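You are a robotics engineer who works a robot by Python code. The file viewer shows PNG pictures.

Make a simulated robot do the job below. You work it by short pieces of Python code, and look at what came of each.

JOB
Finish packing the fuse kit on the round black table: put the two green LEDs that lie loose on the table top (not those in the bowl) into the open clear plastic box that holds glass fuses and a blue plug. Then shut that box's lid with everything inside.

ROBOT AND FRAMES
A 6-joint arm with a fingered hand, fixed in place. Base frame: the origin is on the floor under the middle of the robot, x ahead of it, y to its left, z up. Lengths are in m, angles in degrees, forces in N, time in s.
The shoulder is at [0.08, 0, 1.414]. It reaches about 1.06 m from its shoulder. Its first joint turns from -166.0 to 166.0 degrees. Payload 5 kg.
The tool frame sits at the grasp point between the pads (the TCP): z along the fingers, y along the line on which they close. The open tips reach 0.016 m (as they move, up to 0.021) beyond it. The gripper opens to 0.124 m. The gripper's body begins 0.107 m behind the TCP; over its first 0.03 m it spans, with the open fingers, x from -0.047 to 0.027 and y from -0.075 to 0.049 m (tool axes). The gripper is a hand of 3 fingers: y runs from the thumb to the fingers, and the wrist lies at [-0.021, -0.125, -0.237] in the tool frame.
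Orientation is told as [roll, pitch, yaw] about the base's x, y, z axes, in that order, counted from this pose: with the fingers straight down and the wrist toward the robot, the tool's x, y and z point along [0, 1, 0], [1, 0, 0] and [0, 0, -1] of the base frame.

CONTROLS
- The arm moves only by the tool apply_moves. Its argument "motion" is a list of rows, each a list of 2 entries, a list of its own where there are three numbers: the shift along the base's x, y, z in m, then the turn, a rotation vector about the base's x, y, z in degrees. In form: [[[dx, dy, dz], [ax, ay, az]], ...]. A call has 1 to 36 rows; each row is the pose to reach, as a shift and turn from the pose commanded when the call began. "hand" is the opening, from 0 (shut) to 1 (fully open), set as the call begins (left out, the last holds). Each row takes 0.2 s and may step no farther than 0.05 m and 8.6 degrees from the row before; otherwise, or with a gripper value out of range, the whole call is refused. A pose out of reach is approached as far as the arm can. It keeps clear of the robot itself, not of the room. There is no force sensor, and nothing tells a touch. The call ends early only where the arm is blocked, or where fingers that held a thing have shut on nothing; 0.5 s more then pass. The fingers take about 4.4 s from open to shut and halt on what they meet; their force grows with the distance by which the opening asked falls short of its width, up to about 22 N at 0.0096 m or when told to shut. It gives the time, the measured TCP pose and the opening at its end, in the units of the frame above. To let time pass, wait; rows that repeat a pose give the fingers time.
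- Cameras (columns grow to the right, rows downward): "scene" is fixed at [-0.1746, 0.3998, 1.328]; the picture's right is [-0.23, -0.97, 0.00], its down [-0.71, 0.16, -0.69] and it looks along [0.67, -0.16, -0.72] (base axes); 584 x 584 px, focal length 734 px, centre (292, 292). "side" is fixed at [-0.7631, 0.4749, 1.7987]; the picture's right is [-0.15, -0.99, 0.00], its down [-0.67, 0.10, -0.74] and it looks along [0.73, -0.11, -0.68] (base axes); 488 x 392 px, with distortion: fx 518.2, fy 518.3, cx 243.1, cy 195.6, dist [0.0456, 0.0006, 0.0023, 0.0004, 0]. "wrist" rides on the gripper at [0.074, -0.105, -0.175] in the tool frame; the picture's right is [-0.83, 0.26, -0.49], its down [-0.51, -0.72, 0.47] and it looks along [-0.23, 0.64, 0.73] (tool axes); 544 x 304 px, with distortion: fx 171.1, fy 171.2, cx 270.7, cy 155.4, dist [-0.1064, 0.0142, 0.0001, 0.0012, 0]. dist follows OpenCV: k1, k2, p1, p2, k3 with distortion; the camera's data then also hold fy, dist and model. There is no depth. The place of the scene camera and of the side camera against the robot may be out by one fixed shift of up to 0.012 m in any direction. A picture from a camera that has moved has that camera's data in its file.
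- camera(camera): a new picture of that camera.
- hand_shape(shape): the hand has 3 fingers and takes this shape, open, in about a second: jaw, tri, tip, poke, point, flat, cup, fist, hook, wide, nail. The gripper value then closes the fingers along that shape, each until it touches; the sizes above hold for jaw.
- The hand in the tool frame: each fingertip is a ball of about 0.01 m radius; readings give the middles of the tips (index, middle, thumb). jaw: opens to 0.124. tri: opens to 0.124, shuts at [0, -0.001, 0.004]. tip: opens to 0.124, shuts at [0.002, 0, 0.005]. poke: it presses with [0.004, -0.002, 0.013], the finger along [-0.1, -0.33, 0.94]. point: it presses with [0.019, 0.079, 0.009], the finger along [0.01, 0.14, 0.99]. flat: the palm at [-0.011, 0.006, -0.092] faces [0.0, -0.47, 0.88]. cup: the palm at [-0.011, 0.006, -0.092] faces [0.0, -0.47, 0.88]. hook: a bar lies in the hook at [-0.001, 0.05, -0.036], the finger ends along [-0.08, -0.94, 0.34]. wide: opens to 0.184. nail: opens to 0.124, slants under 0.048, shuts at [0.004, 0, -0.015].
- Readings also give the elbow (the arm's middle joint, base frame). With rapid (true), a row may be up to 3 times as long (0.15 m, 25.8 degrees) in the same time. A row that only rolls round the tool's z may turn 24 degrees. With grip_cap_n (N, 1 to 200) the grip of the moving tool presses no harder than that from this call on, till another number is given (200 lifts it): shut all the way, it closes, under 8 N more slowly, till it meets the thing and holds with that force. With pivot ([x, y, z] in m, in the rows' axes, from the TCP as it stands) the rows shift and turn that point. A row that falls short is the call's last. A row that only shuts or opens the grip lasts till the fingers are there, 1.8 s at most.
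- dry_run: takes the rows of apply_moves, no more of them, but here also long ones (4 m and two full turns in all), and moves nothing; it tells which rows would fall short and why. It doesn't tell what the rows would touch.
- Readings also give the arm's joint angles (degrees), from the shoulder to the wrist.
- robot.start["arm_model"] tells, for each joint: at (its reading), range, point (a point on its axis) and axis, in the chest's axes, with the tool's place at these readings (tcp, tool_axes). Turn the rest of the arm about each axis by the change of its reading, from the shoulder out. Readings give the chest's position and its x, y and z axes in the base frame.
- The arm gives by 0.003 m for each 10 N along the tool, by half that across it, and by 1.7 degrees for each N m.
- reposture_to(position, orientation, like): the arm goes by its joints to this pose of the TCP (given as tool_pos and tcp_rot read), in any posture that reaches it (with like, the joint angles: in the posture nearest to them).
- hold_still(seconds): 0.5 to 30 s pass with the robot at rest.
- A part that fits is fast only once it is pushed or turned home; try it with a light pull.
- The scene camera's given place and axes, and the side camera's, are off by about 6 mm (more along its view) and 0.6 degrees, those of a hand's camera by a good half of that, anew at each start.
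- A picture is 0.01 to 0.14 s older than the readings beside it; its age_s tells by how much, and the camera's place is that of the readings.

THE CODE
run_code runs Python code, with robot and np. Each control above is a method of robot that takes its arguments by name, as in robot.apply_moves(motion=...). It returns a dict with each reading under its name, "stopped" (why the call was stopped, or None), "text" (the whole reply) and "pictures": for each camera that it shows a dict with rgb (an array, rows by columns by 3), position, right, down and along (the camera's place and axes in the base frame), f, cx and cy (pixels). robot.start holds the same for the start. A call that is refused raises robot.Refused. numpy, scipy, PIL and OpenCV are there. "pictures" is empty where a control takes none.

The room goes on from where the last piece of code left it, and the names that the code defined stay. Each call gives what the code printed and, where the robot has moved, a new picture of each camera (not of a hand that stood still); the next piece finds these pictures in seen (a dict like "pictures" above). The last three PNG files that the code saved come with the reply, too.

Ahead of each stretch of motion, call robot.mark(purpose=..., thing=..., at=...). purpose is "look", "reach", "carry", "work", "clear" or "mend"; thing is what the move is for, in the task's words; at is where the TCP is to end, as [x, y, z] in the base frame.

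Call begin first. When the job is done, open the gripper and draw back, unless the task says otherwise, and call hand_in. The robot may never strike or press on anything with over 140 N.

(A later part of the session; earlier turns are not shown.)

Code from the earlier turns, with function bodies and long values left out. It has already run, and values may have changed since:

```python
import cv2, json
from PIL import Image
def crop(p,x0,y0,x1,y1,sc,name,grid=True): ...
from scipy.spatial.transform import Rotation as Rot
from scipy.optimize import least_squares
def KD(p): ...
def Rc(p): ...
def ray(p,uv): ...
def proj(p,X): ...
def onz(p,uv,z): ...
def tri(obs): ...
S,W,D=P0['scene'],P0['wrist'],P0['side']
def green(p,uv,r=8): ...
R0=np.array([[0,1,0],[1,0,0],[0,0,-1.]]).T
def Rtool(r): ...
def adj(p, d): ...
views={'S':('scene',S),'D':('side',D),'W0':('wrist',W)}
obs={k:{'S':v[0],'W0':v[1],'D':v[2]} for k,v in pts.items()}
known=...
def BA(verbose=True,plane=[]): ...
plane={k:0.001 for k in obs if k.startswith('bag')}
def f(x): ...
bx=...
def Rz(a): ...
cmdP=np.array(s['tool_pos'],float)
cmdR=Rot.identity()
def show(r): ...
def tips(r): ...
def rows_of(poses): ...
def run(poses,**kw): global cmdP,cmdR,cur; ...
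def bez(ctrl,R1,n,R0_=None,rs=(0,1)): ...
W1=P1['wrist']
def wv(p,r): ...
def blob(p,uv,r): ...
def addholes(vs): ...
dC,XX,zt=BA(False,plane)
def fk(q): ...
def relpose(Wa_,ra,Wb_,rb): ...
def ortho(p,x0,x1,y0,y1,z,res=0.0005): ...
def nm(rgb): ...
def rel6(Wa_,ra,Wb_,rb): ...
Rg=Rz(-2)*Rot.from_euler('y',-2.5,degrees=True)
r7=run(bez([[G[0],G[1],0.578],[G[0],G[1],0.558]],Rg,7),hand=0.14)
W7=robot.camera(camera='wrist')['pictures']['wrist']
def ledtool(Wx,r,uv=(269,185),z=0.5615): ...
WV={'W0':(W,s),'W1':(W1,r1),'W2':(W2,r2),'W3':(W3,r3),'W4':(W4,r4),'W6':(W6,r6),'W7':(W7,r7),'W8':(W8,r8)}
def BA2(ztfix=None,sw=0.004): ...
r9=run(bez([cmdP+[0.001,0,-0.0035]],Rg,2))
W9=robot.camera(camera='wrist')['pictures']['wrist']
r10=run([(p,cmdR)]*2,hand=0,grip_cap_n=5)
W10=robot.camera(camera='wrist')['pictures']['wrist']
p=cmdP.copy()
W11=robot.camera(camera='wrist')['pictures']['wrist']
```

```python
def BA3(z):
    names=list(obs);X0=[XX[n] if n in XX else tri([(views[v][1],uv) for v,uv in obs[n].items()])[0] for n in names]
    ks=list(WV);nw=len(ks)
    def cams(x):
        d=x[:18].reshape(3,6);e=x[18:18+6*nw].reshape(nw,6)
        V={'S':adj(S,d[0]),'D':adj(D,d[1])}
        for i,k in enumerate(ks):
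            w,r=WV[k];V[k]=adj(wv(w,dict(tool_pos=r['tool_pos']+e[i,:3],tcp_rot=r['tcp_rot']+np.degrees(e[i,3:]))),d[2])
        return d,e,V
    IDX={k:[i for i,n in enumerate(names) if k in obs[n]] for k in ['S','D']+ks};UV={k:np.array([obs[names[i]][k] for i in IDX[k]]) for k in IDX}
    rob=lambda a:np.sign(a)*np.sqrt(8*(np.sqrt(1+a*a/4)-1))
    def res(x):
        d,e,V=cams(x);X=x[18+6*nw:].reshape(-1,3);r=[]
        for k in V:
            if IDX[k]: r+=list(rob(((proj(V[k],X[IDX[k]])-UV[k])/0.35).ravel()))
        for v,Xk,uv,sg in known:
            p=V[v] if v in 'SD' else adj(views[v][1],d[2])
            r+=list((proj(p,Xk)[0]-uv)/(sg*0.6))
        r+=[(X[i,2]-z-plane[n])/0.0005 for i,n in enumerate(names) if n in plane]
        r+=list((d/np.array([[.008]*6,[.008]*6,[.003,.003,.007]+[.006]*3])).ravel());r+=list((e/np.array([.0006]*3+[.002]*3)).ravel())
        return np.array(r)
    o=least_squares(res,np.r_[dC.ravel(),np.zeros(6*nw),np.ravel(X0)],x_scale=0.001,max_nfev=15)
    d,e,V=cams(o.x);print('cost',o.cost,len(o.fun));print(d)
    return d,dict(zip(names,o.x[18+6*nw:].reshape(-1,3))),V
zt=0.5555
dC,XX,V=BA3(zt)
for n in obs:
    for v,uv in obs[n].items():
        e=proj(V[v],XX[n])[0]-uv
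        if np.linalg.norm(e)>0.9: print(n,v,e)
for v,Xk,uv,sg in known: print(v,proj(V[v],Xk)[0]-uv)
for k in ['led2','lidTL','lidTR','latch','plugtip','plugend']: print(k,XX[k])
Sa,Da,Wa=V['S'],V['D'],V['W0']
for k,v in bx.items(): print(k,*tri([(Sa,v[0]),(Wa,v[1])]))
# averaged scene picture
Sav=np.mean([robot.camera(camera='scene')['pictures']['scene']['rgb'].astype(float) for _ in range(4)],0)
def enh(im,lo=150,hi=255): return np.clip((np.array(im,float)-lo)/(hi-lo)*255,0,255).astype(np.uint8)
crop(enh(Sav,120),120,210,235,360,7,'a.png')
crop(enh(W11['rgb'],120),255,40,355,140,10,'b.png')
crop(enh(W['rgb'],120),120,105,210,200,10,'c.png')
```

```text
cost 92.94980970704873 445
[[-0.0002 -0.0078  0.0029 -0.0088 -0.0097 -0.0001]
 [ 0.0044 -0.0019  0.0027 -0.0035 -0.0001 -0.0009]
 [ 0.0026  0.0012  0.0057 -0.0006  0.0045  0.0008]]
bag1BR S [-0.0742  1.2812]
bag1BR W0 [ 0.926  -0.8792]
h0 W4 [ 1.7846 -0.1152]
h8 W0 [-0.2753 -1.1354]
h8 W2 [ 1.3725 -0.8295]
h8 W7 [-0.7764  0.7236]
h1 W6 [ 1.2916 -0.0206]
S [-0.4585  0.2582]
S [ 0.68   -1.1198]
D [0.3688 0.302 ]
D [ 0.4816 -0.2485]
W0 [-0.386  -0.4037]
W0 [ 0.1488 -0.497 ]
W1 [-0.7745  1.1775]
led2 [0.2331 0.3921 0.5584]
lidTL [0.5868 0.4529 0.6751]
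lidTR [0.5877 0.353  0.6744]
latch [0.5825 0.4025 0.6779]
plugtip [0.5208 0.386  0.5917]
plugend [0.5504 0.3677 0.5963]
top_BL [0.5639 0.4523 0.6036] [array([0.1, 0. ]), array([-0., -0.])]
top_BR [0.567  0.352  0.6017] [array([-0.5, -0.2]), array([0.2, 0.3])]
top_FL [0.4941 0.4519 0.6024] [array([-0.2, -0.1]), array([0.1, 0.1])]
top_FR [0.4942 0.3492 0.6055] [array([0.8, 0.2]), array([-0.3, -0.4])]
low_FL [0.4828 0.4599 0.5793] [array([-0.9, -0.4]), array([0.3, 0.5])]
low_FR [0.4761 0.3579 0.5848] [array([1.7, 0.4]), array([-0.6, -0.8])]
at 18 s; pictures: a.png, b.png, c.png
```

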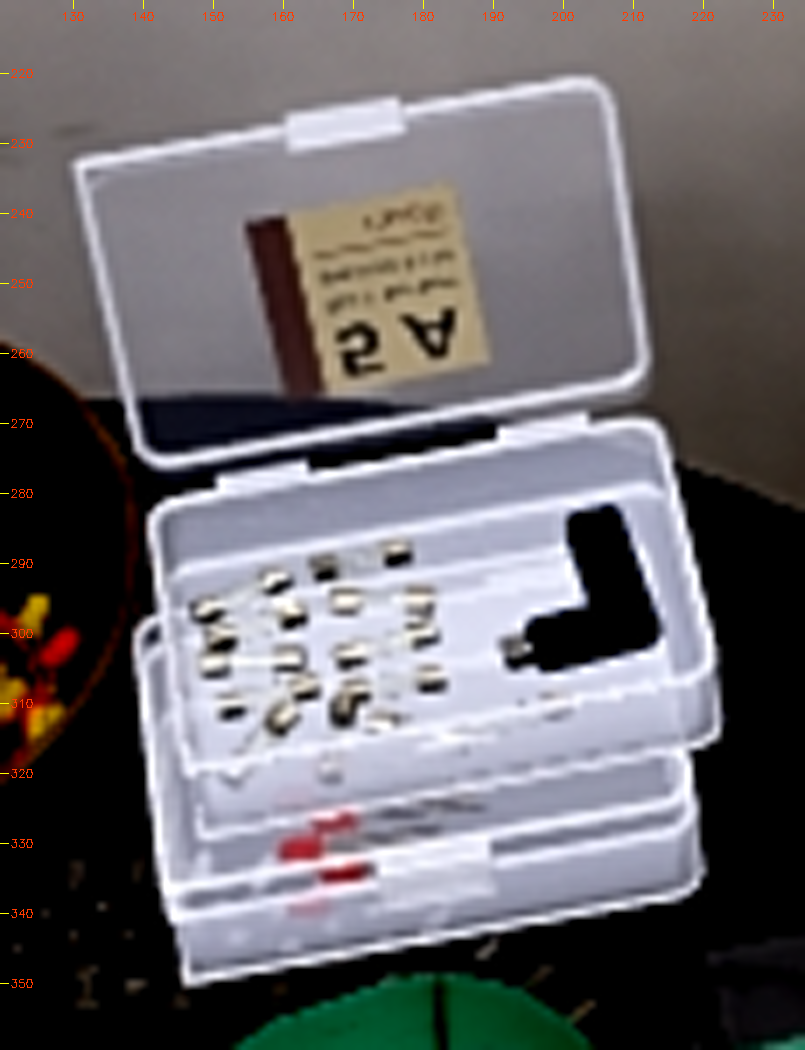

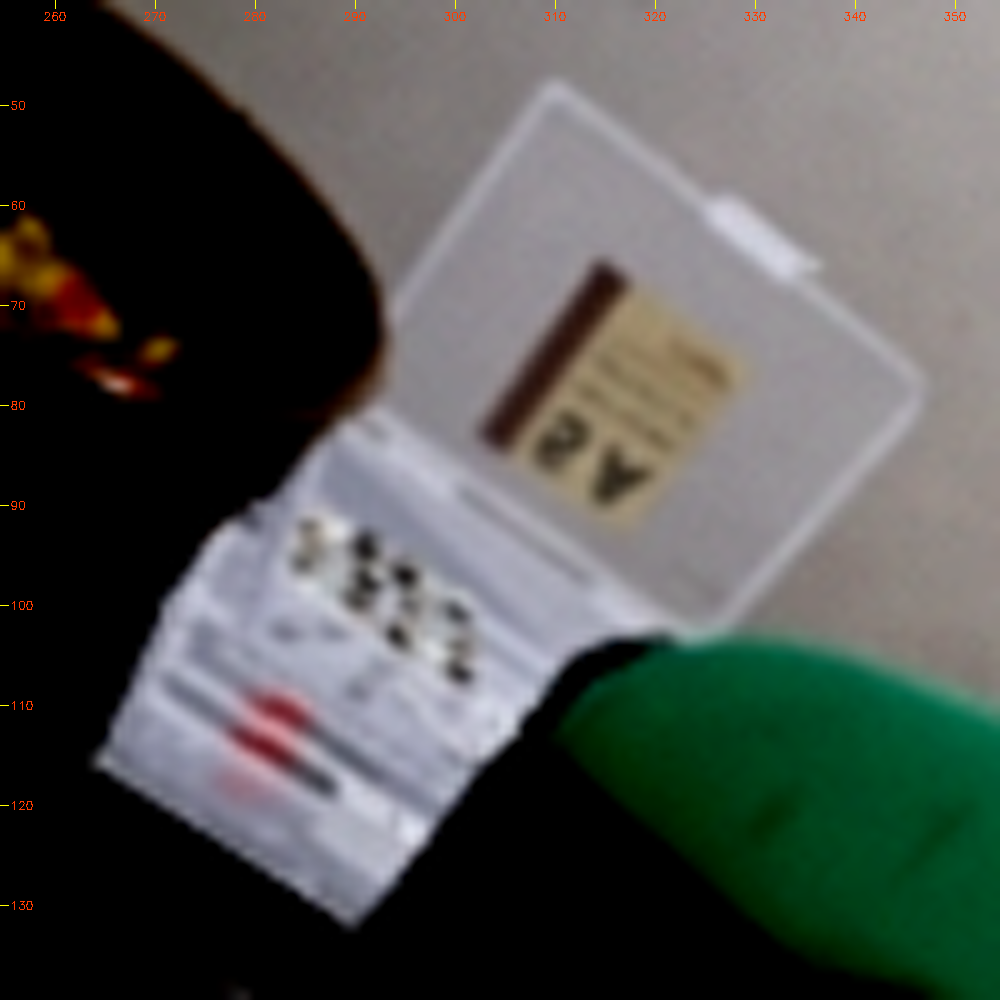

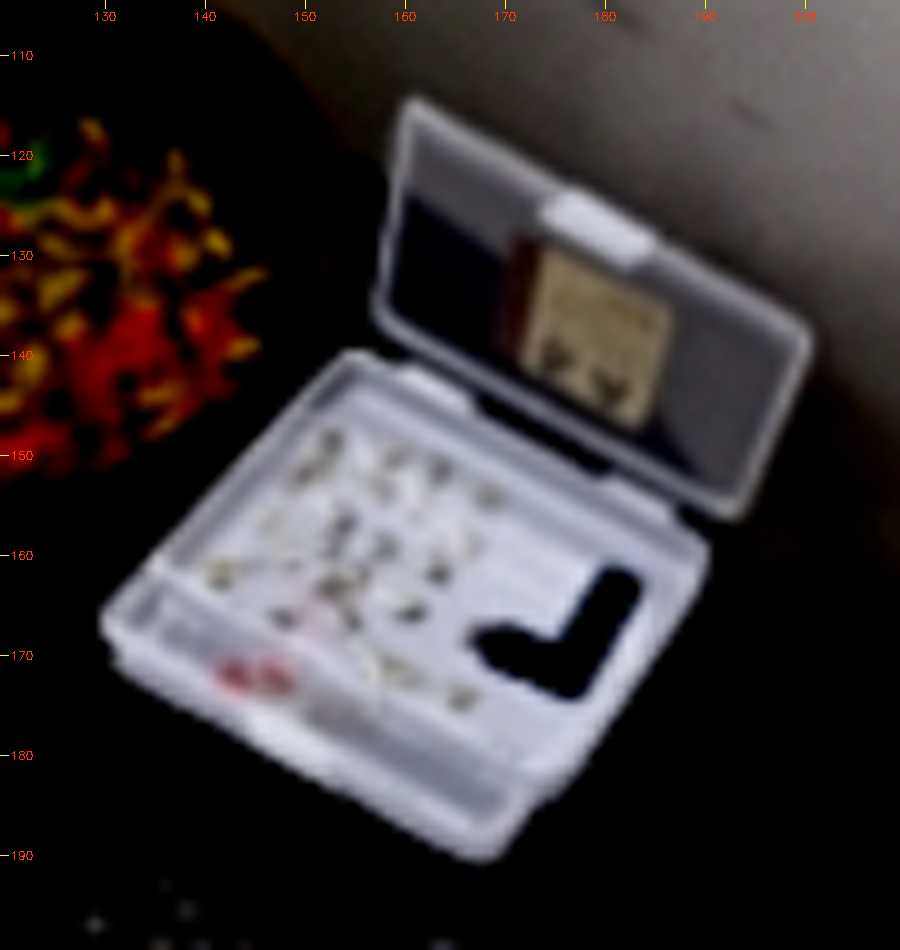

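```python
WT=adj(wv(W11,dict(tool_pos=[0,0,0],tcp_rot=[0,0,0])),dC[2])
def onx(uv,x):
    o,d=ray(WT,uv);o=R0.T@o;d=R0.T@d;return o+d*(x-o[0])/d[0]
def onzt(uv,z):
    o,d=ray(WT,uv);o=R0.T@o;d=R0.T@d;return o+d*(z-o[2])/d[2]
print('idx tip',onx((273,178),0.005),'DIP screw',onx((273,161),0.016),'mid',onx((286,154),0.006),'PIP',onx((294,141),0.007),'thumb IP screw',onx((265,211),0.015))
print('lead end',onzt((248.5,178.3),-0.007))
g=np.clip((W11['rgb']/255.)**0.6*300,0,255).astype(np.uint8)
crop(g,240,90,400,260,6,'a.png')
g=np.clip((W1['rgb']/255.)**0.6*300,0,255).astype(np.uint8)
crop(g,240,90,400,260,6,'b.png')
# bowl rim
bS=[(21,305),(40,270),(90,253.5),(130,267),(139.5,290),(120,322),(70,338),(35,329)]
bW=[(74,127),(85,107),(115,99),(145,109),(154,125),(143,147),(118,155),(88,148)]
def f(x): return [np.linalg.norm(onz(p,u,x[3])[:2]-x[:2])-x[2] for p,L in((Sa,bS),(Wa,bW)) for u in L]
o=least_squares(f,[0.5,0.53,0.07,0.62]);print(o.x,o.fun);bowl=o.x
for u in [(194,303),(200,304),(212,301),(203,283),(181,307),(180,295),(176,288),(199,310),(185,315)]: print(u,onz(Sa,u,0.589))
```

```text
idx tip [ 0.005   0.0115 -0.01  ] DIP screw [ 0.016   0.0248 -0.0214] mid [ 0.006   0.0377 -0.03  ] PIP [ 0.007   0.0491 -0.0445] thumb IP screw [ 0.015  -0.0437 -0.0398]
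lead end [ 0.0321 -0.0035 -0.007 ]
[0.536  0.5287 0.0769 0.6276] [ 0.0003  0.0019 -0.0006 -0.0019 -0.0012 -0.0003 -0.0017 -0.0006 -0.0002  0.002  -0.0012 -0.0012  0.0004  0.0039  0.0015 -0.0012]
(194, 303) [0.5221 0.3859 0.589 ]
(200, 304) [0.5184 0.3782 0.589 ]
(212, 301) [0.5202 0.3614 0.589 ]
(203, 283) [0.557  0.3686 0.589 ]
(181, 307) [0.5188 0.4041 0.589 ]
(180, 295) [0.5413 0.4028 0.589 ]
(176, 288) [0.5559 0.4067 0.589 ]
(199, 310) [0.5078 0.381  0.589 ]
(185, 315) [0.5031 0.4006 0.589 ]
at 18 s; pictures: a.png, b.png
```

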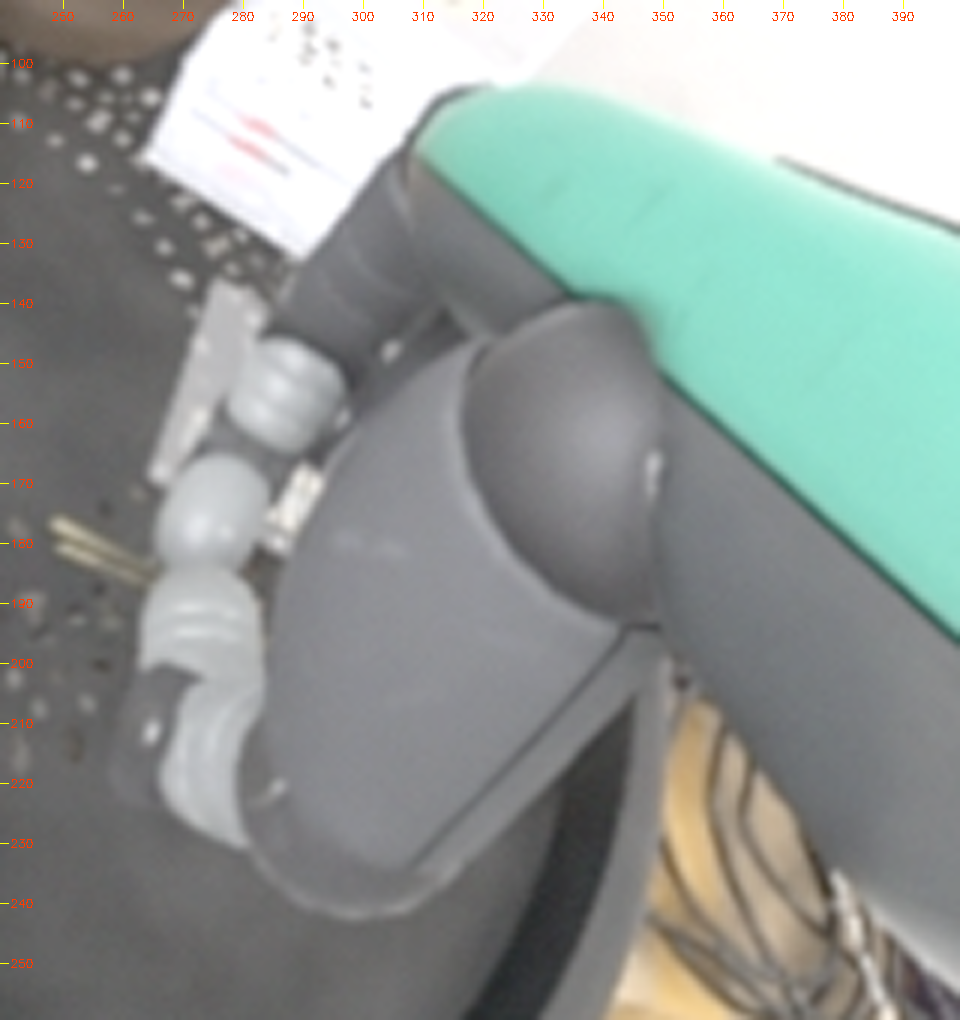

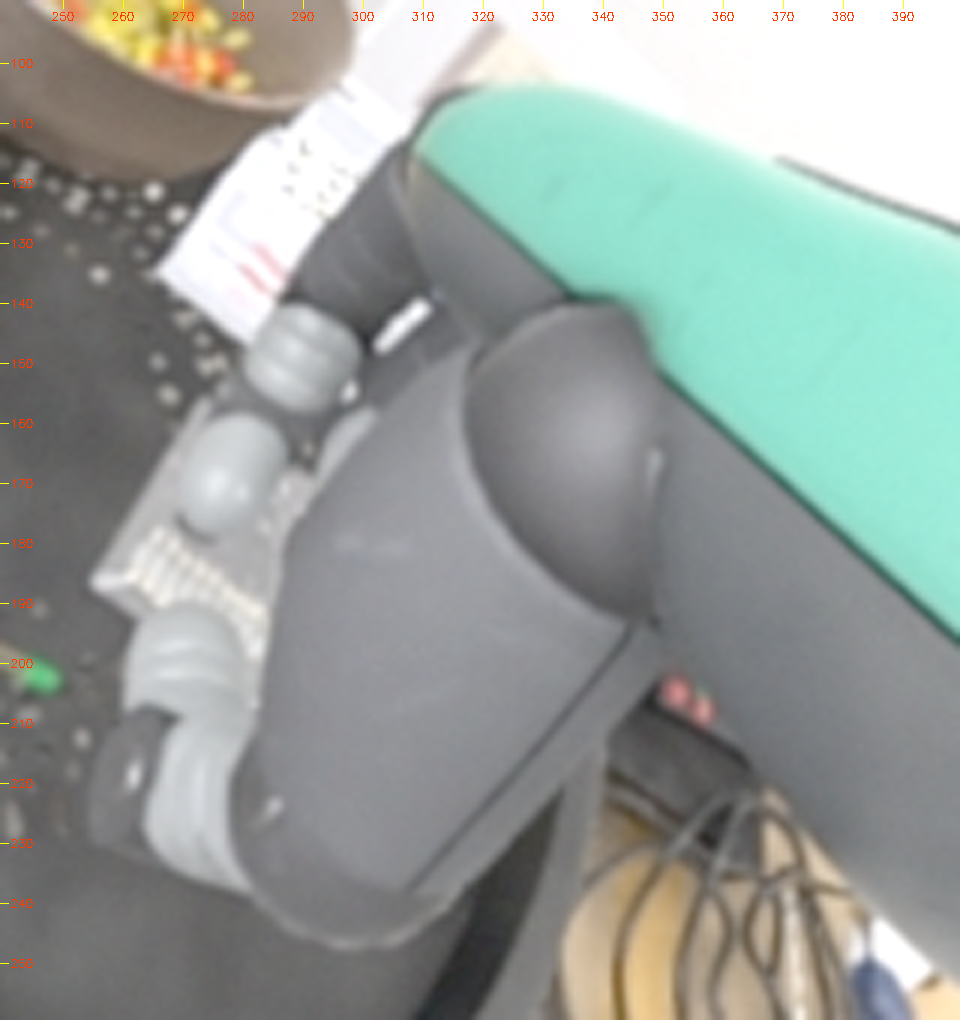

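```python
def chain(L,n=5):
    L=np.array(L,float);return np.vstack([np.linspace(L[i],L[i+1],n) for i in range(len(L)-1)])
HN=np.vstack([chain([(0.005,0.015,-0.0145,.010),(0.006,0.031,-0.024,.011),(0.007,0.05,-0.048,.012),(0.012,0.038,-0.095,.017)]),
chain([(-0.013,-0.004,-0.057,.01),(-0.014,0.008,-0.042,.011),(-0.016,0.038,-0.045,.012),(-0.02,0.038,-0.097,.017)]),
chain([(0.003,-0.017,-0.0166,.011),(0.003,-0.044,-0.034,.014),(0,-0.058,-0.07,.016),(0,-0.04,-0.12,.027)]),
chain([(-0.022,0.035,-0.1,.016),(-0.03,0.0,-0.12,.018),(-0.03,-0.06,-0.135,.018)])])
x0,x1,y0,y1,zr=0.494,0.565,0.351,0.452,0.603
OB={'rim':chain([(x0,y0,zr),(x1,y0,zr),(x1,y1,zr),(x0,y1,zr),(x0,y0,zr)],40),
'lid':np.vstack([np.linspace((0.565,y,0.606),(0.585,y,0.676),20) for y in np.linspace(y0,y1,25)]+[np.linspace((0.575,0.39,0.68),(0.575,0.415,0.68),8)]),
'bowl':np.array([(bowl[0]+bowl[2]*np.cos(a),bowl[1]+bowl[2]*np.sin(a),bowl[3]) for a in np.linspace(0,6.28,150)]),
'plug':chain([(0.52,0.388,0.596),(0.52,0.362,0.597),(0.552,0.367,0.597)],10)}
def clear(p,R,H=HN,OB=OB):
    C=np.array(p)+H[:,:3]@(R.as_matrix()@R0).T
    return {k:round(float((np.linalg.norm(C[:,None]-O[None],axis=2)-H[:,3:4]).min()*1000),1) for k,O in OB.items()}
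Ry=lambda a:Rot.from_euler('y',a,degrees=True);Rx=lambda a:Rot.from_euler('x',a,degrees=True)
for yaw in (0,45,60,70,80):
  for lean in (0,-8):
    R=Ry(lean)*Rz(yaw);M=R.as_matrix()@R0
    bulb=np.array([0.538 if yaw>50 else 0.527,0.392,0.599]);p=bulb-M@[0.001,-0.002,-0.007]
    print(yaw,lean,p,'leadend',p+M@[0.033,-0.0035,-0.007],clear(p,R))
```

```text
0 0 [0.529 0.391 0.592] leadend [0.5255 0.424  0.599 ] {'rim': 2.5, 'lid': -10.3, 'bowl': 46.7, 'plug': 5.1}
0 -8 [0.53   0.391  0.5923] leadend [0.5255 0.424  0.5988] {'rim': -2.1, 'lid': -8.1, 'bowl': 45.7, 'plug': 4.1}
45 0 [0.5291 0.3927 0.592 ] leadend [0.5033 0.4136 0.599 ] {'rim': 5.8, 'lid': -8.7, 'bowl': 13.0, 'plug': 2.4}
45 -8 [0.5301 0.3927 0.5924] leadend [0.5035 0.4136 0.5957] {'rim': 1.9, 'lid': 1.1, 'bowl': 13.9, 'plug': 1.3}
60 0 [0.5399 0.3932 0.592 ] leadend [0.5095 0.4067 0.599 ] {'rim': 8.7, 'lid': -11.4, 'bowl': 7.2, 'plug': 4.1}
60 -8 [0.5408 0.3932 0.5923] leadend [0.5098 0.4067 0.595 ] {'rim': 6.2, 'lid': -4.9, 'bowl': 7.6, 'plug': 2.3}
70 0 [0.5396 0.3935 0.592 ] leadend [0.5074 0.4015 0.599 ] {'rim': 7.3, 'lid': -5.9, 'bowl': 3.9, 'plug': 5.5}
70 -8 [0.5406 0.3935 0.5923] leadend [0.5077 0.4015 0.5947] {'rim': 5.3, 'lid': 0.6, 'bowl': 4.0, 'plug': 3.8}
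80 0 [0.5393 0.3938 0.592 ] leadend [0.5062 0.3961 0.599 ] {'rim': 6.6, 'lid': -0.0, 'bowl': 2.2, 'plug': 5.7}
80 -8 [0.5403 0.3938 0.5923] leadend [0.5065 0.3961 0.5946] {'rim': 5.3, 'lid': 5.9, 'bowl': 2.1, 'plug': 4.9}
at 18 s; pictures: none, as the robot has not moved
```

```python
import itertools
for zb in (0.600,0.604):
 for yaw in (0,30,50,70,85):
  best=None
  for lean,roll,bxx,byy in itertools.product((0,-5,-10,-15),(0,6),np.arange(0.516,0.545,0.003),np.arange(0.38,0.412,0.004)):
    R=Rx(roll)*Ry(lean)*Rz(yaw);M=R.as_matrix()@R0
    p=np.array([bxx,byy,zb])-M@[0.001,-0.002,-0.007];e=p+M@[0.033,-0.0035,-0.007]
    if e[0]<0.504: continue
    c=clear(p,R);m=min(c['rim'],c['lid'],c['bowl'],c['plug']+3)
    if best is None or m>best[0]: best=(m,lean,roll,p,e,c)
  print(zb,yaw,*best)
```

```text
0.6 0 -2.7 -5 6 [0.5186 0.3797 0.5931] [0.5145 0.4118 0.6032] {'rim': -2.7, 'lid': -0.3, 'bowl': 58.7, 'plug': 8.0}
0.6 30 -0.2 -5 0 [0.5248 0.3801 0.5932] [0.5048 0.407  0.5985] {'rim': -0.2, 'lid': 1.1, 'bowl': 34.3, 'plug': 6.4}
0.6 50 2.5 -15 0 [0.5378 0.4009 0.5938] [0.5094 0.4194 0.5934] {'rim': 2.6, 'lid': 2.5, 'bowl': 6.3, 'plug': -0.4}
0.6 70 4.3 -15 0 [0.5404 0.3935 0.5937] [0.5075 0.4015 0.5921] {'rim': 4.3, 'lid': 7.4, 'bowl': 4.5, 'plug': 2.6}
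0.6 85 4.8 -5 0 [0.5388 0.3899 0.5931] [0.5051 0.3893 0.5972] {'rim': 4.8, 'lid': 7.8, 'bowl': 5.5, 'plug': 4.3}
0.604 0 0.3 -5 6 [0.5186 0.3797 0.5971] [0.5145 0.4118 0.6072] {'rim': 0.3, 'lid': 0.8, 'bowl': 58.4, 'plug': 11.1}
0.604 30 2.3 -10 0 [0.5284 0.3801 0.5975] [0.508 0.407 0.601] {'rim': 2.3, 'lid': 3.9, 'bowl': 36.4, 'plug': 6.9}
0.604 50 5.1 -15 0 [0.5348 0.3889 0.5978] [0.5064 0.4074 0.5974] {'rim': 5.1, 'lid': 6.6, 'bowl': 18.1, 'plug': 3.2}
0.604 70 7.0 -15 0 [0.5374 0.3935 0.5977] [0.5045 0.4015 0.5961] {'rim': 7.8, 'lid': 11.4, 'bowl': 7.0, 'plug': 4.9}
0.604 85 8.0 -5 0 [0.5388 0.3899 0.5971] [0.5051 0.3893 0.6012] {'rim': 8.3, 'lid': 8.5, 'bowl': 8.0, 'plug': 7.7}
at 18 s; pictures: none, as the robot has not moved
```

```python
Rp=Ry(-11)*Rz(75);Pp=np.array([0.538,0.389,0.597]);Ph=Pp+[-0.004,0,0.022]
print(clear(Pp,Rp),clear(Ph,Rp))
path=bez([[0.33,0.42,0.66],[0.50,0.389,0.68],Ph],Rp,20,rs=(0,0.8))
print(min(min(clear(p,R).values()) for p,R in path))
d=robot.dry_run(motion=rows_of(path));print(d['text'])
assert d['text'].startswith('every') and min(min(clear(p,R).values()) for p,R in path)>6
robot.mark(purpose='carry',thing='first loose green LED',at=Pp.tolist())
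r12=run(path)
W12=robot.camera(camera='wrist')['pictures']['wrist'];S12=robot.camera(camera='scene')['pictures']['scene']
crop(W12,200,100,340,250,7,'a.png');crop(S12,110,190,270,360,6,'b.png')
```

```text
{'rim': 6.7, 'lid': 9.4, 'bowl': 9.2, 'plug': 6.2} {'rim': 26.5, 'lid': 13.8, 'bowl': 23.0, 'plug': 26.5}
13.8
every row is in reach
fingertips at the last pose, as now bent (base frame): [[0.528, 0.398, 0.633], [0.532, 0.382, 0.69], [0.526, 0.379, 0.635]]
stopped None t 22.2 pos [0.5358, 0.3877, 0.6188] rot [-10.6, -2.8, 75.2] w 0.0
 tips [[0.005, 0.0082, -0.0144], [-0.0118, -0.004, -0.0691], [0.0029, -0.0115, -0.0168]] 
 world [[0.5304, 0.3969, 0.6324], [0.5328, 0.3808, 0.6886], [0.5269, 0.3774, 0.6342]] 
 q [-33.3, 15.8, 0.0, 52.2, 33.3, -35.4, -67.1]  cmd [0.534 0.389 0.619]
at 22 s; pictures: scene, wrist, side, a.png, b.png
```

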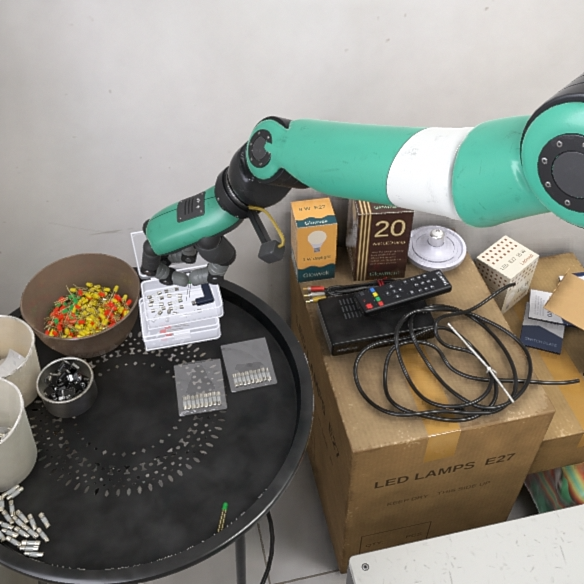

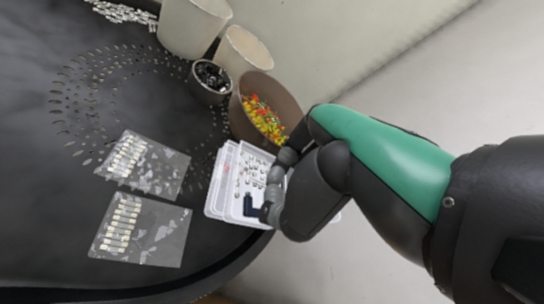

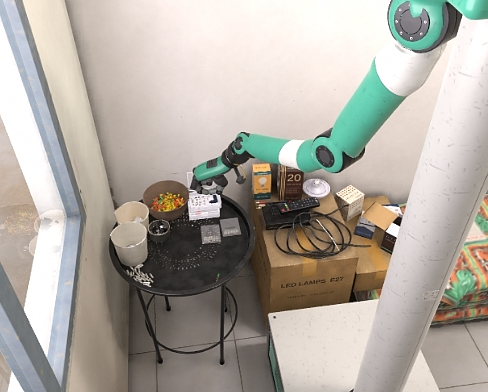

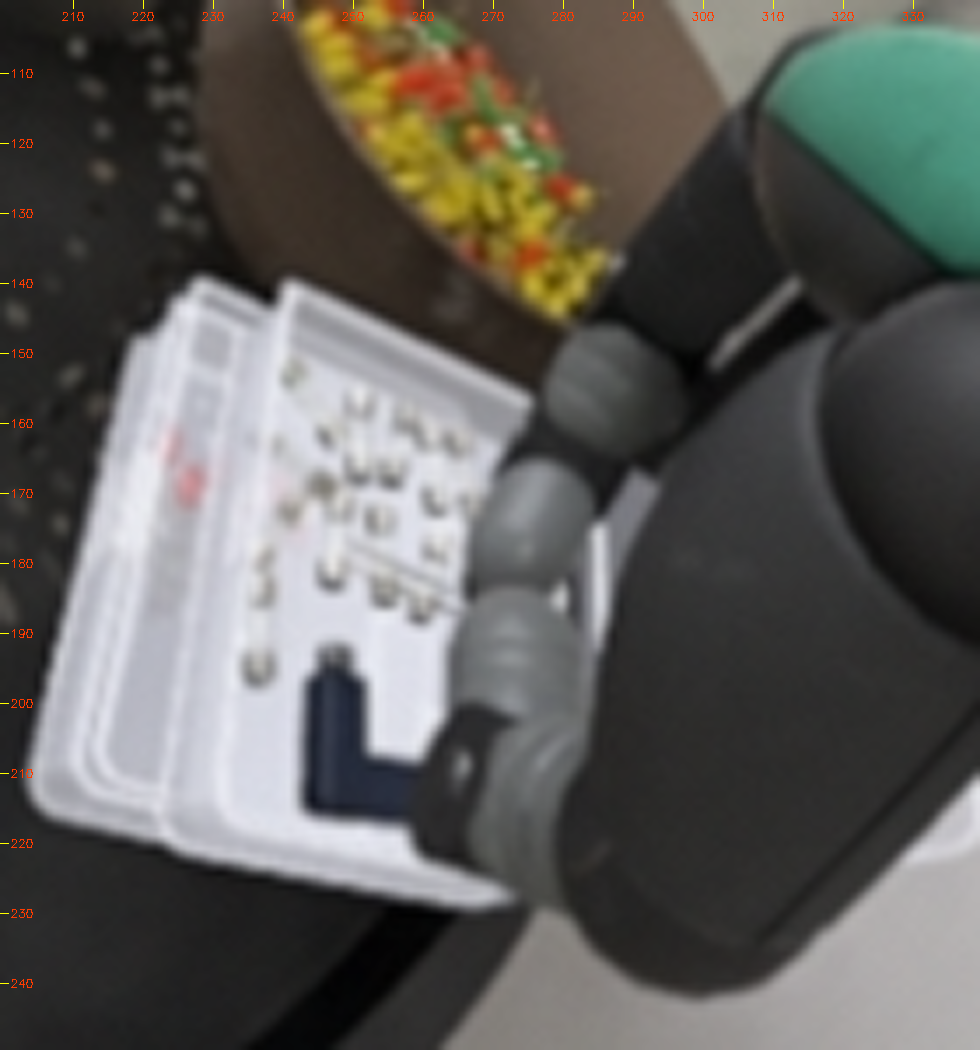

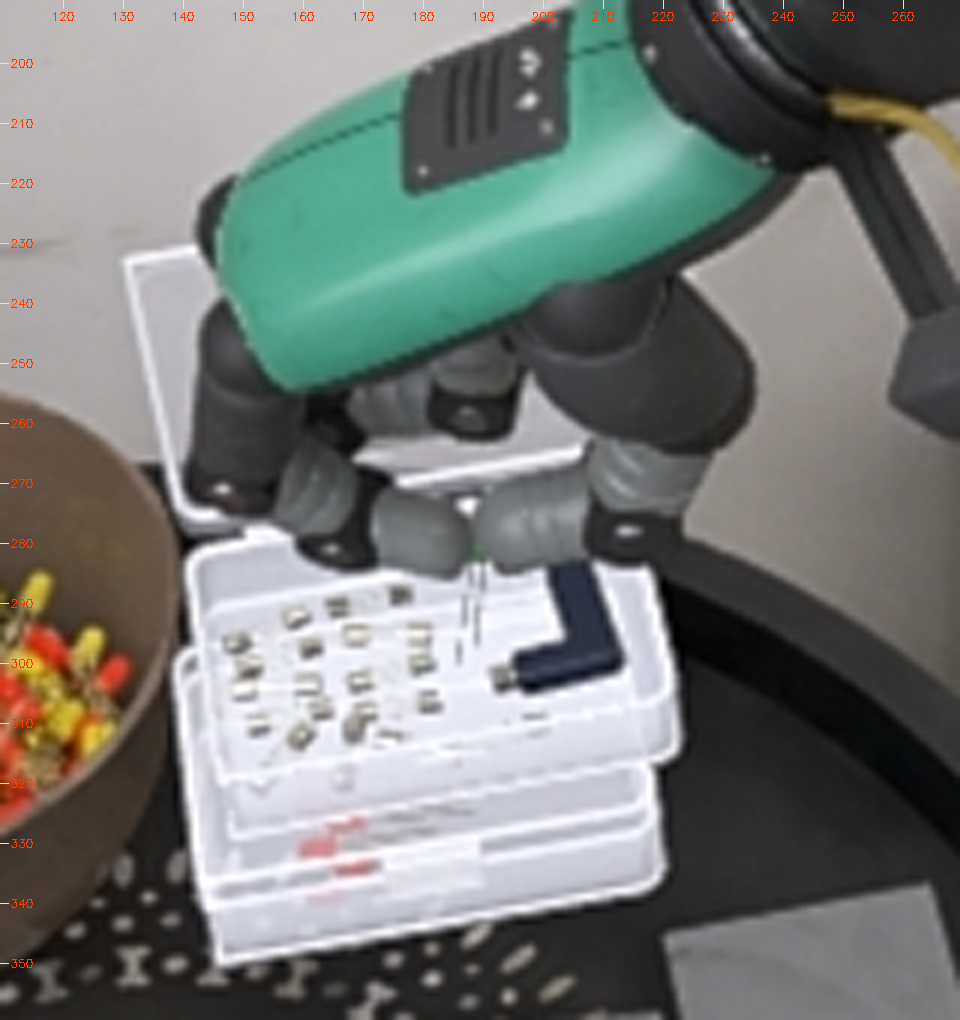

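```python
Wb=adj(wv(W12,r12),dC[2]);tl=lambda X,r:Rtool(r).T@(X-r['tool_pos'])
print('tips',proj(Sa,tips(r12)),proj(Wb,tips(r12)))
for n,a,b in [('thumbIP',(214.3,278),(265.5,209.5)),('DIP',(165,281),(273,161)),('lead',(186,300),(247.5,176.5)),('plugtip',(193.5,302.3),(247.5,193.5)),('FL',(146,320),(240.5,140)),('FR',(221.5,305.5),(224,220)),('BR',(213.5,270),(270,229)),('fuse',(181,307),(247,181.5))]:
    X,e=tri([(Sa,a),(Wb,b)]);print(n,X,e,tl(X,r12))
def overlay(p,img,box,sc,name,pts=None,sph=None):
    c=crop(img,*box,sc,name)
    f=lambda u:(int((u[0]-box[0]+.5)*sc),int((u[1]-box[1]+.5)*sc))
    if pts is not None:
        for u in proj(p,pts): cv2.circle(c,f(u),1,(255,0,0),-1)
    if sph is not None:
        for X in sph:
            cv2.circle(c,f(proj(p,X[:3])[0]),int(sc*p['f']*X[3]/((X[:3]-p['position'])@p['along'])),(255,255,0),1)
    Image.fromarray(c).save(name)
sph=np.c_[r12['tool_pos']+HN[:,:3]@Rtool(r12).T,HN[:,3]][[0,4,9,14,15,19,24,29,30,34,39,44]]
overlay(Sa,S12,(110,190,270,360),6,'a.png',OB['rim'],sph);overlay(Wb,W12,(200,100,350,250),7,'b.png',np.vstack([OB['rim'],OB['bowl']]),sph)
```

```text
tips [[181.5433 277.9296]
 [188.7512 243.9402]
 [196.386  276.4436]] [[274.211  178.834 ]
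 [316.2463 176.0274]
 [272.5236 193.4362]]
thumbIP [0.5125 0.3551 0.6409] [array([-0.1, -0.2]), array([-0.3,  0.1])] [ 0.0095 -0.0364 -0.0261]
DIP [0.5264 0.4188 0.6349] [array([0.1, 0.4]), array([ 0.5, -0.1])] [ 0.0141  0.0284 -0.0176]
lead [0.5033 0.3959 0.6172] [array([0.1, 0.2]), array([ 0.2, -0.1])] [ 0.0332 -0.0004 -0.0046]
plugtip [0.5205 0.3866 0.5927] [array([-0.1, -0.2]), array([-0.2,  0.1])] [ 0.0191 -0.0063  0.0227]
FL [0.4931 0.4517 0.6036] [array([-0.1, -0.2]), array([-0.2,  0.1])] [0.0599 0.0502 0.0067]
FR [0.4908 0.3486 0.6058] [array([2.1, 1.3]), array([ 2.5, -2.3])] [ 0.0349 -0.0498  0.0042]
BR [0.5574 0.3497 0.6036] [array([2. , 3.4]), array([ 4.1, -1.5])] [-0.0275 -0.032   0.0191]
fuse [0.5199 0.4044 0.5886] [array([-0.2, -0.4]), array([-0.4,  0.2])] [0.025  0.0106 0.0266]
at 22 s; pictures: a.png, b.png
```

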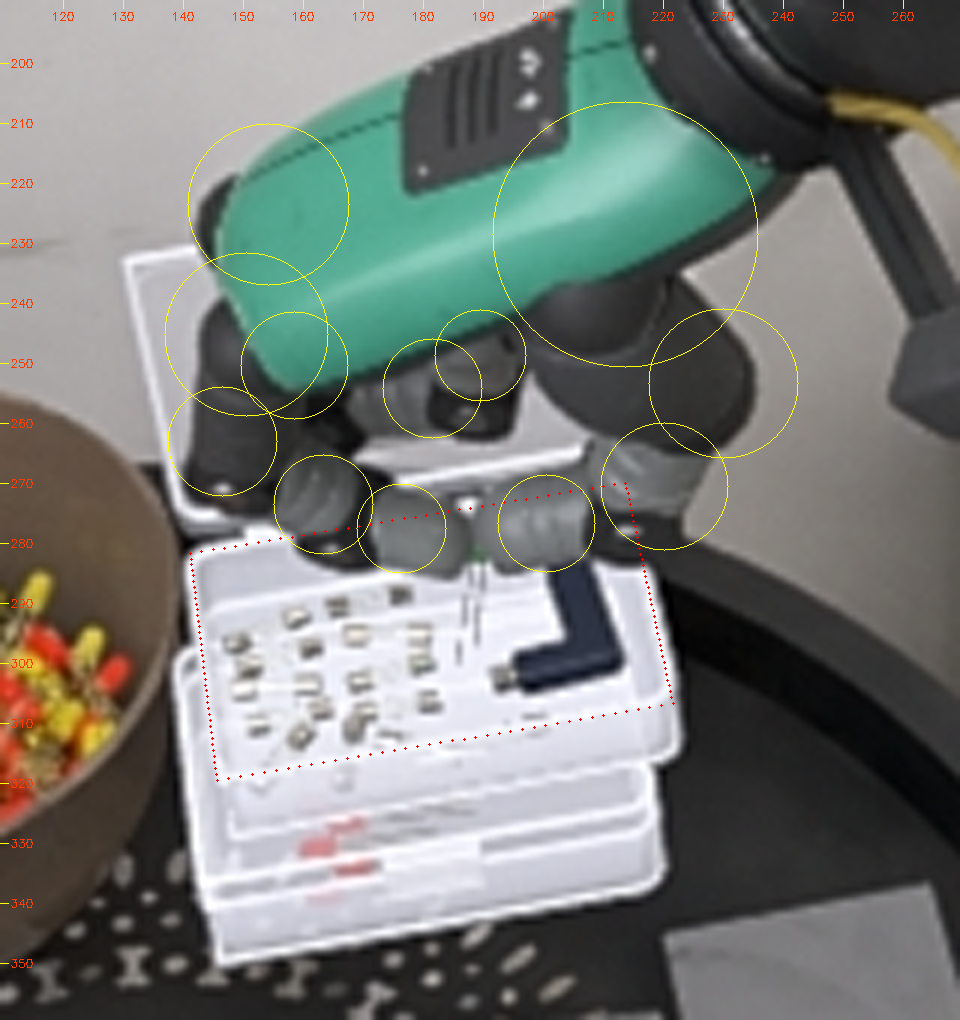

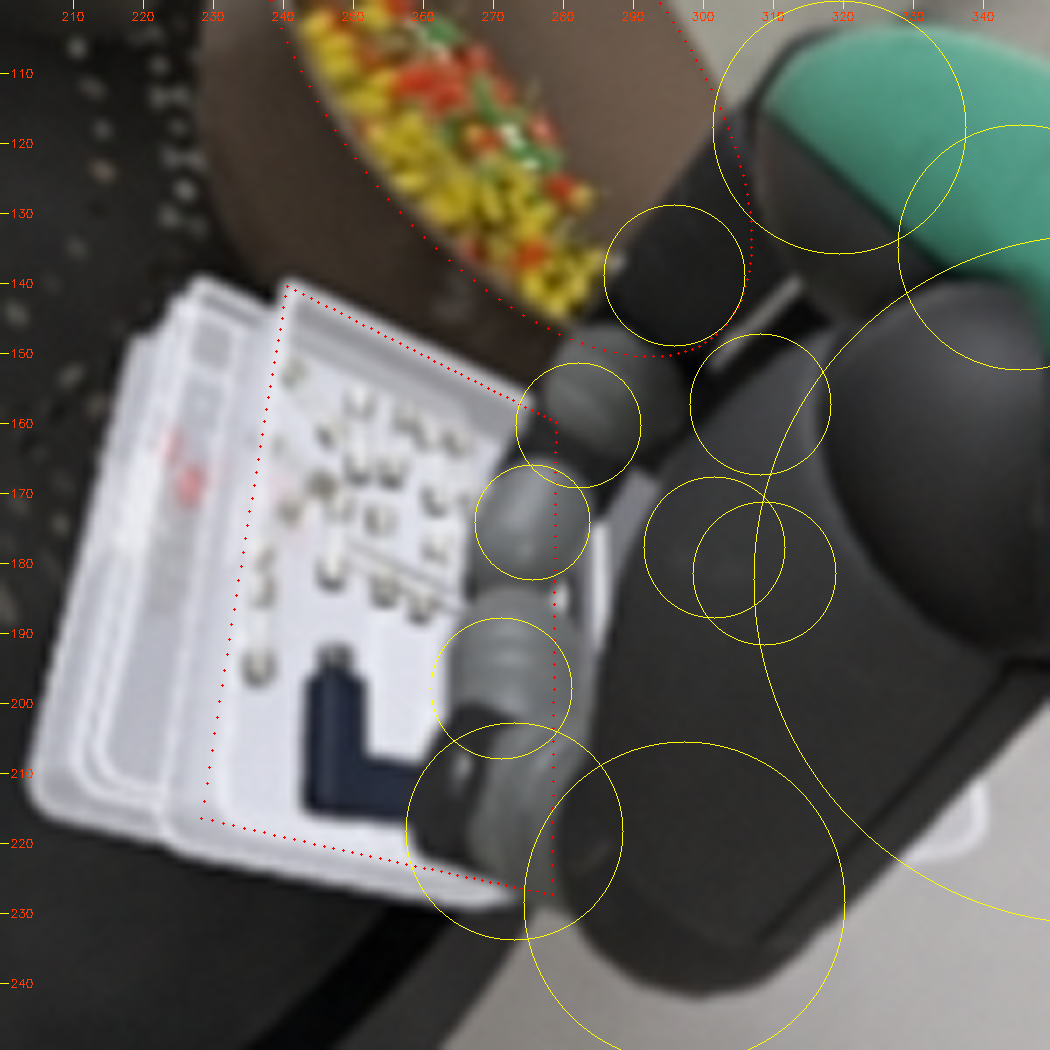

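```python
Pp=np.array([0.537,0.389,0.5975])
robot.mark(purpose='carry',thing='first loose green LED',at=Pp.tolist())
r13=run(bez([Pp],Rp,5))
robot.mark(purpose='clear',thing='first loose green LED',at=Pp.tolist())
r13=run([(cmdP,cmdR)],hand=0.105)
W13=robot.camera(camera='wrist')['pictures']['wrist'];S13=robot.camera(camera='scene')['pictures']['scene']
crop(W13,200,100,340,250,7,'a.png');crop(S13,110,190,270,360,6,'b.png')
```

```text
stopped None t 23.5 pos [0.5375, 0.3882, 0.5975] rot [-10.5, -2.8, 75.2] w 0.0
 tips [[0.005, 0.0082, -0.0144], [-0.0124, -0.0036, -0.0686], [0.0029, -0.0115, -0.0168]] 
 world [[0.5321, 0.3974, 0.6111], [0.5354, 0.3815, 0.667], [0.5286, 0.3779, 0.6129]] 
 q [-33.2, 18.7, 0.0, 43.9, 38.2, -31.2, -73.0]  cmd [0.537  0.389  0.5975]
stopped None t 24.8 pos [0.5377, 0.3882, 0.5979] rot [-10.6, -2.8, 75.2] w 0.0124
 tips [[0.0053, 0.0161, -0.0145], [-0.0127, -0.003, -0.0578], [0.0026, -0.0189, -0.0151]] 
 world [[0.534, 0.4051, 0.6119], [0.538, 0.382, 0.6568], [0.5275, 0.3706, 0.6113]] 
 q [-33.2, 18.7, 0.0, 44.0, 38.1, -31.2, -72.9]  cmd [0.537  0.389  0.5975]
at 25 s; pictures: scene, wrist, side, a.png, b.png
```

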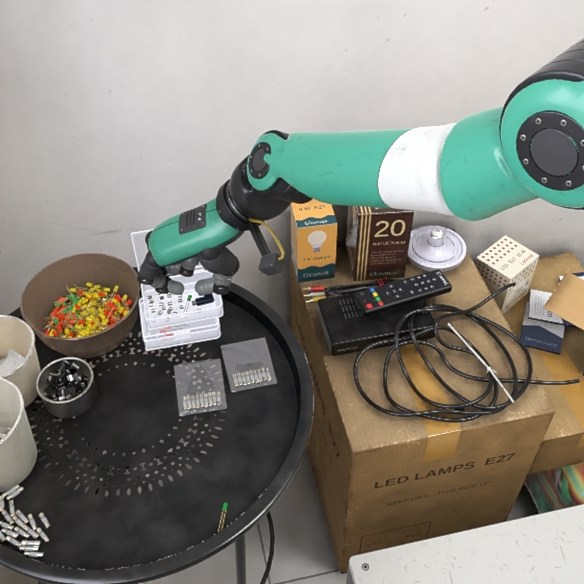

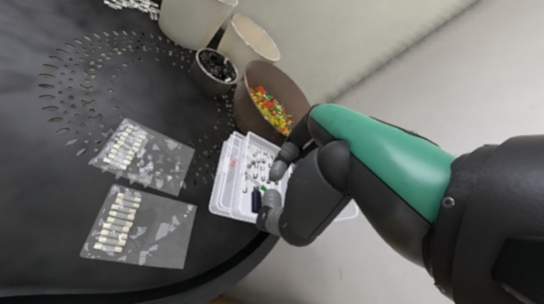

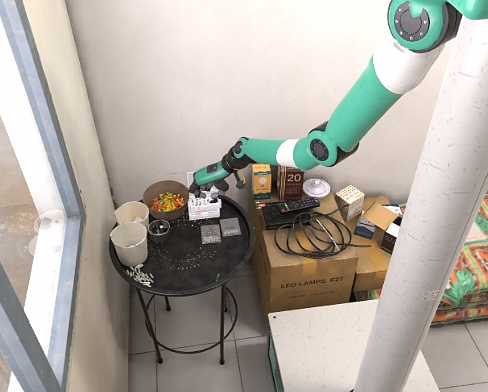

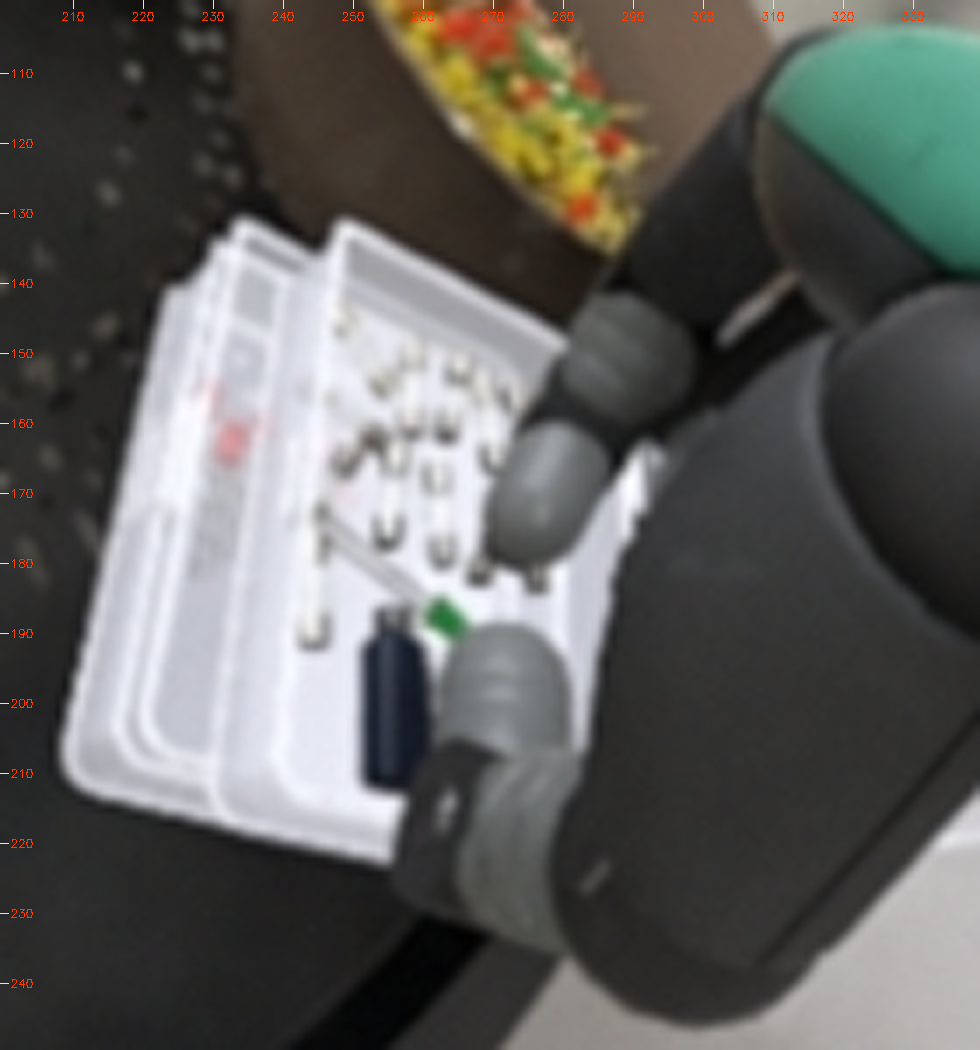

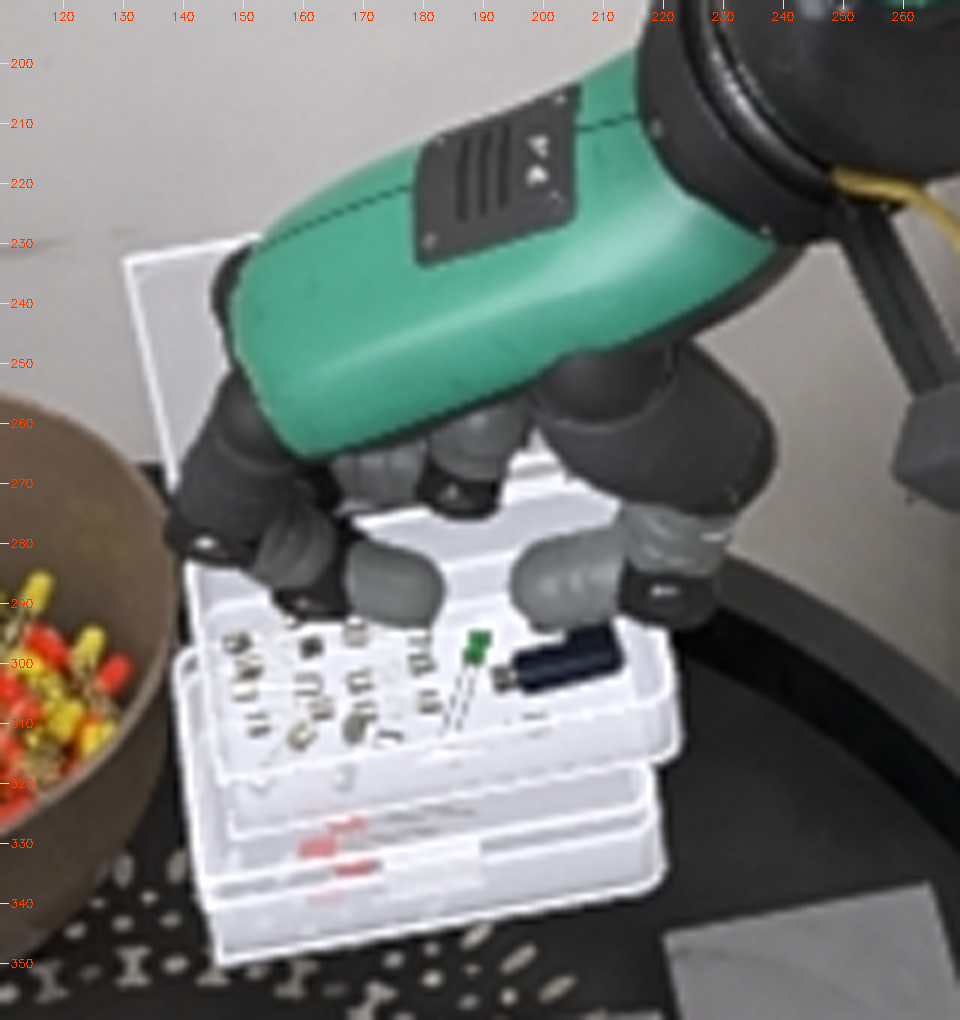

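```python
gam=lambda p,g=0.5,k=380: np.clip((p['rgb']/255.)**g*k-60,0,255).astype(np.uint8)
crop(gam(W11),180,190,380,304,6,'a.png')
crop(gam(S12),150,380,330,584,5,'b.png')
crop(gam(W1),20,70,360,304,3.5,'c.png')
H=np.array([XX['h%d'%i] for i in range(16) if 'h%d'%i in XX])
o=least_squares(lambda x:np.linalg.norm(H[:,:2]-x[:2],axis=1)-x[2],[0.39,0.49,0.12]);print(o.x,o.fun)
H=np.array([onz(Sa,blob(S,u,4)[0],zt) for u in [(143.3,450),(123.5,454),(135,363),(152.3,364.5),(167,371),(104,452),(100,374),(117,366),(175,427),(169,434.5)]])
o=least_squares(lambda x:np.linalg.norm(H[:,:2]-x[:2],axis=1)-x[2],[0.39,0.49,0.07]);print(o.x,o.fun);ctr=o.x[:2]
```

```text
[0.3965 0.4887 0.1195] [-0.0003  0.0001  0.0008 -0.0001 -0.0001 -0.0001 -0.0001 -0.0003  0.0003 -0.0001 -0.0001  0.0001  0.     -0.      0.0001 -0.0001]
[0.3959 0.4883 0.0688] [ 0.0001 -0.0001  0.0001  0.     -0.0001 -0.     -0.0001  0.     -0.0001  0.0001]
at 25 s; pictures: a.png, b.png, c.png
```

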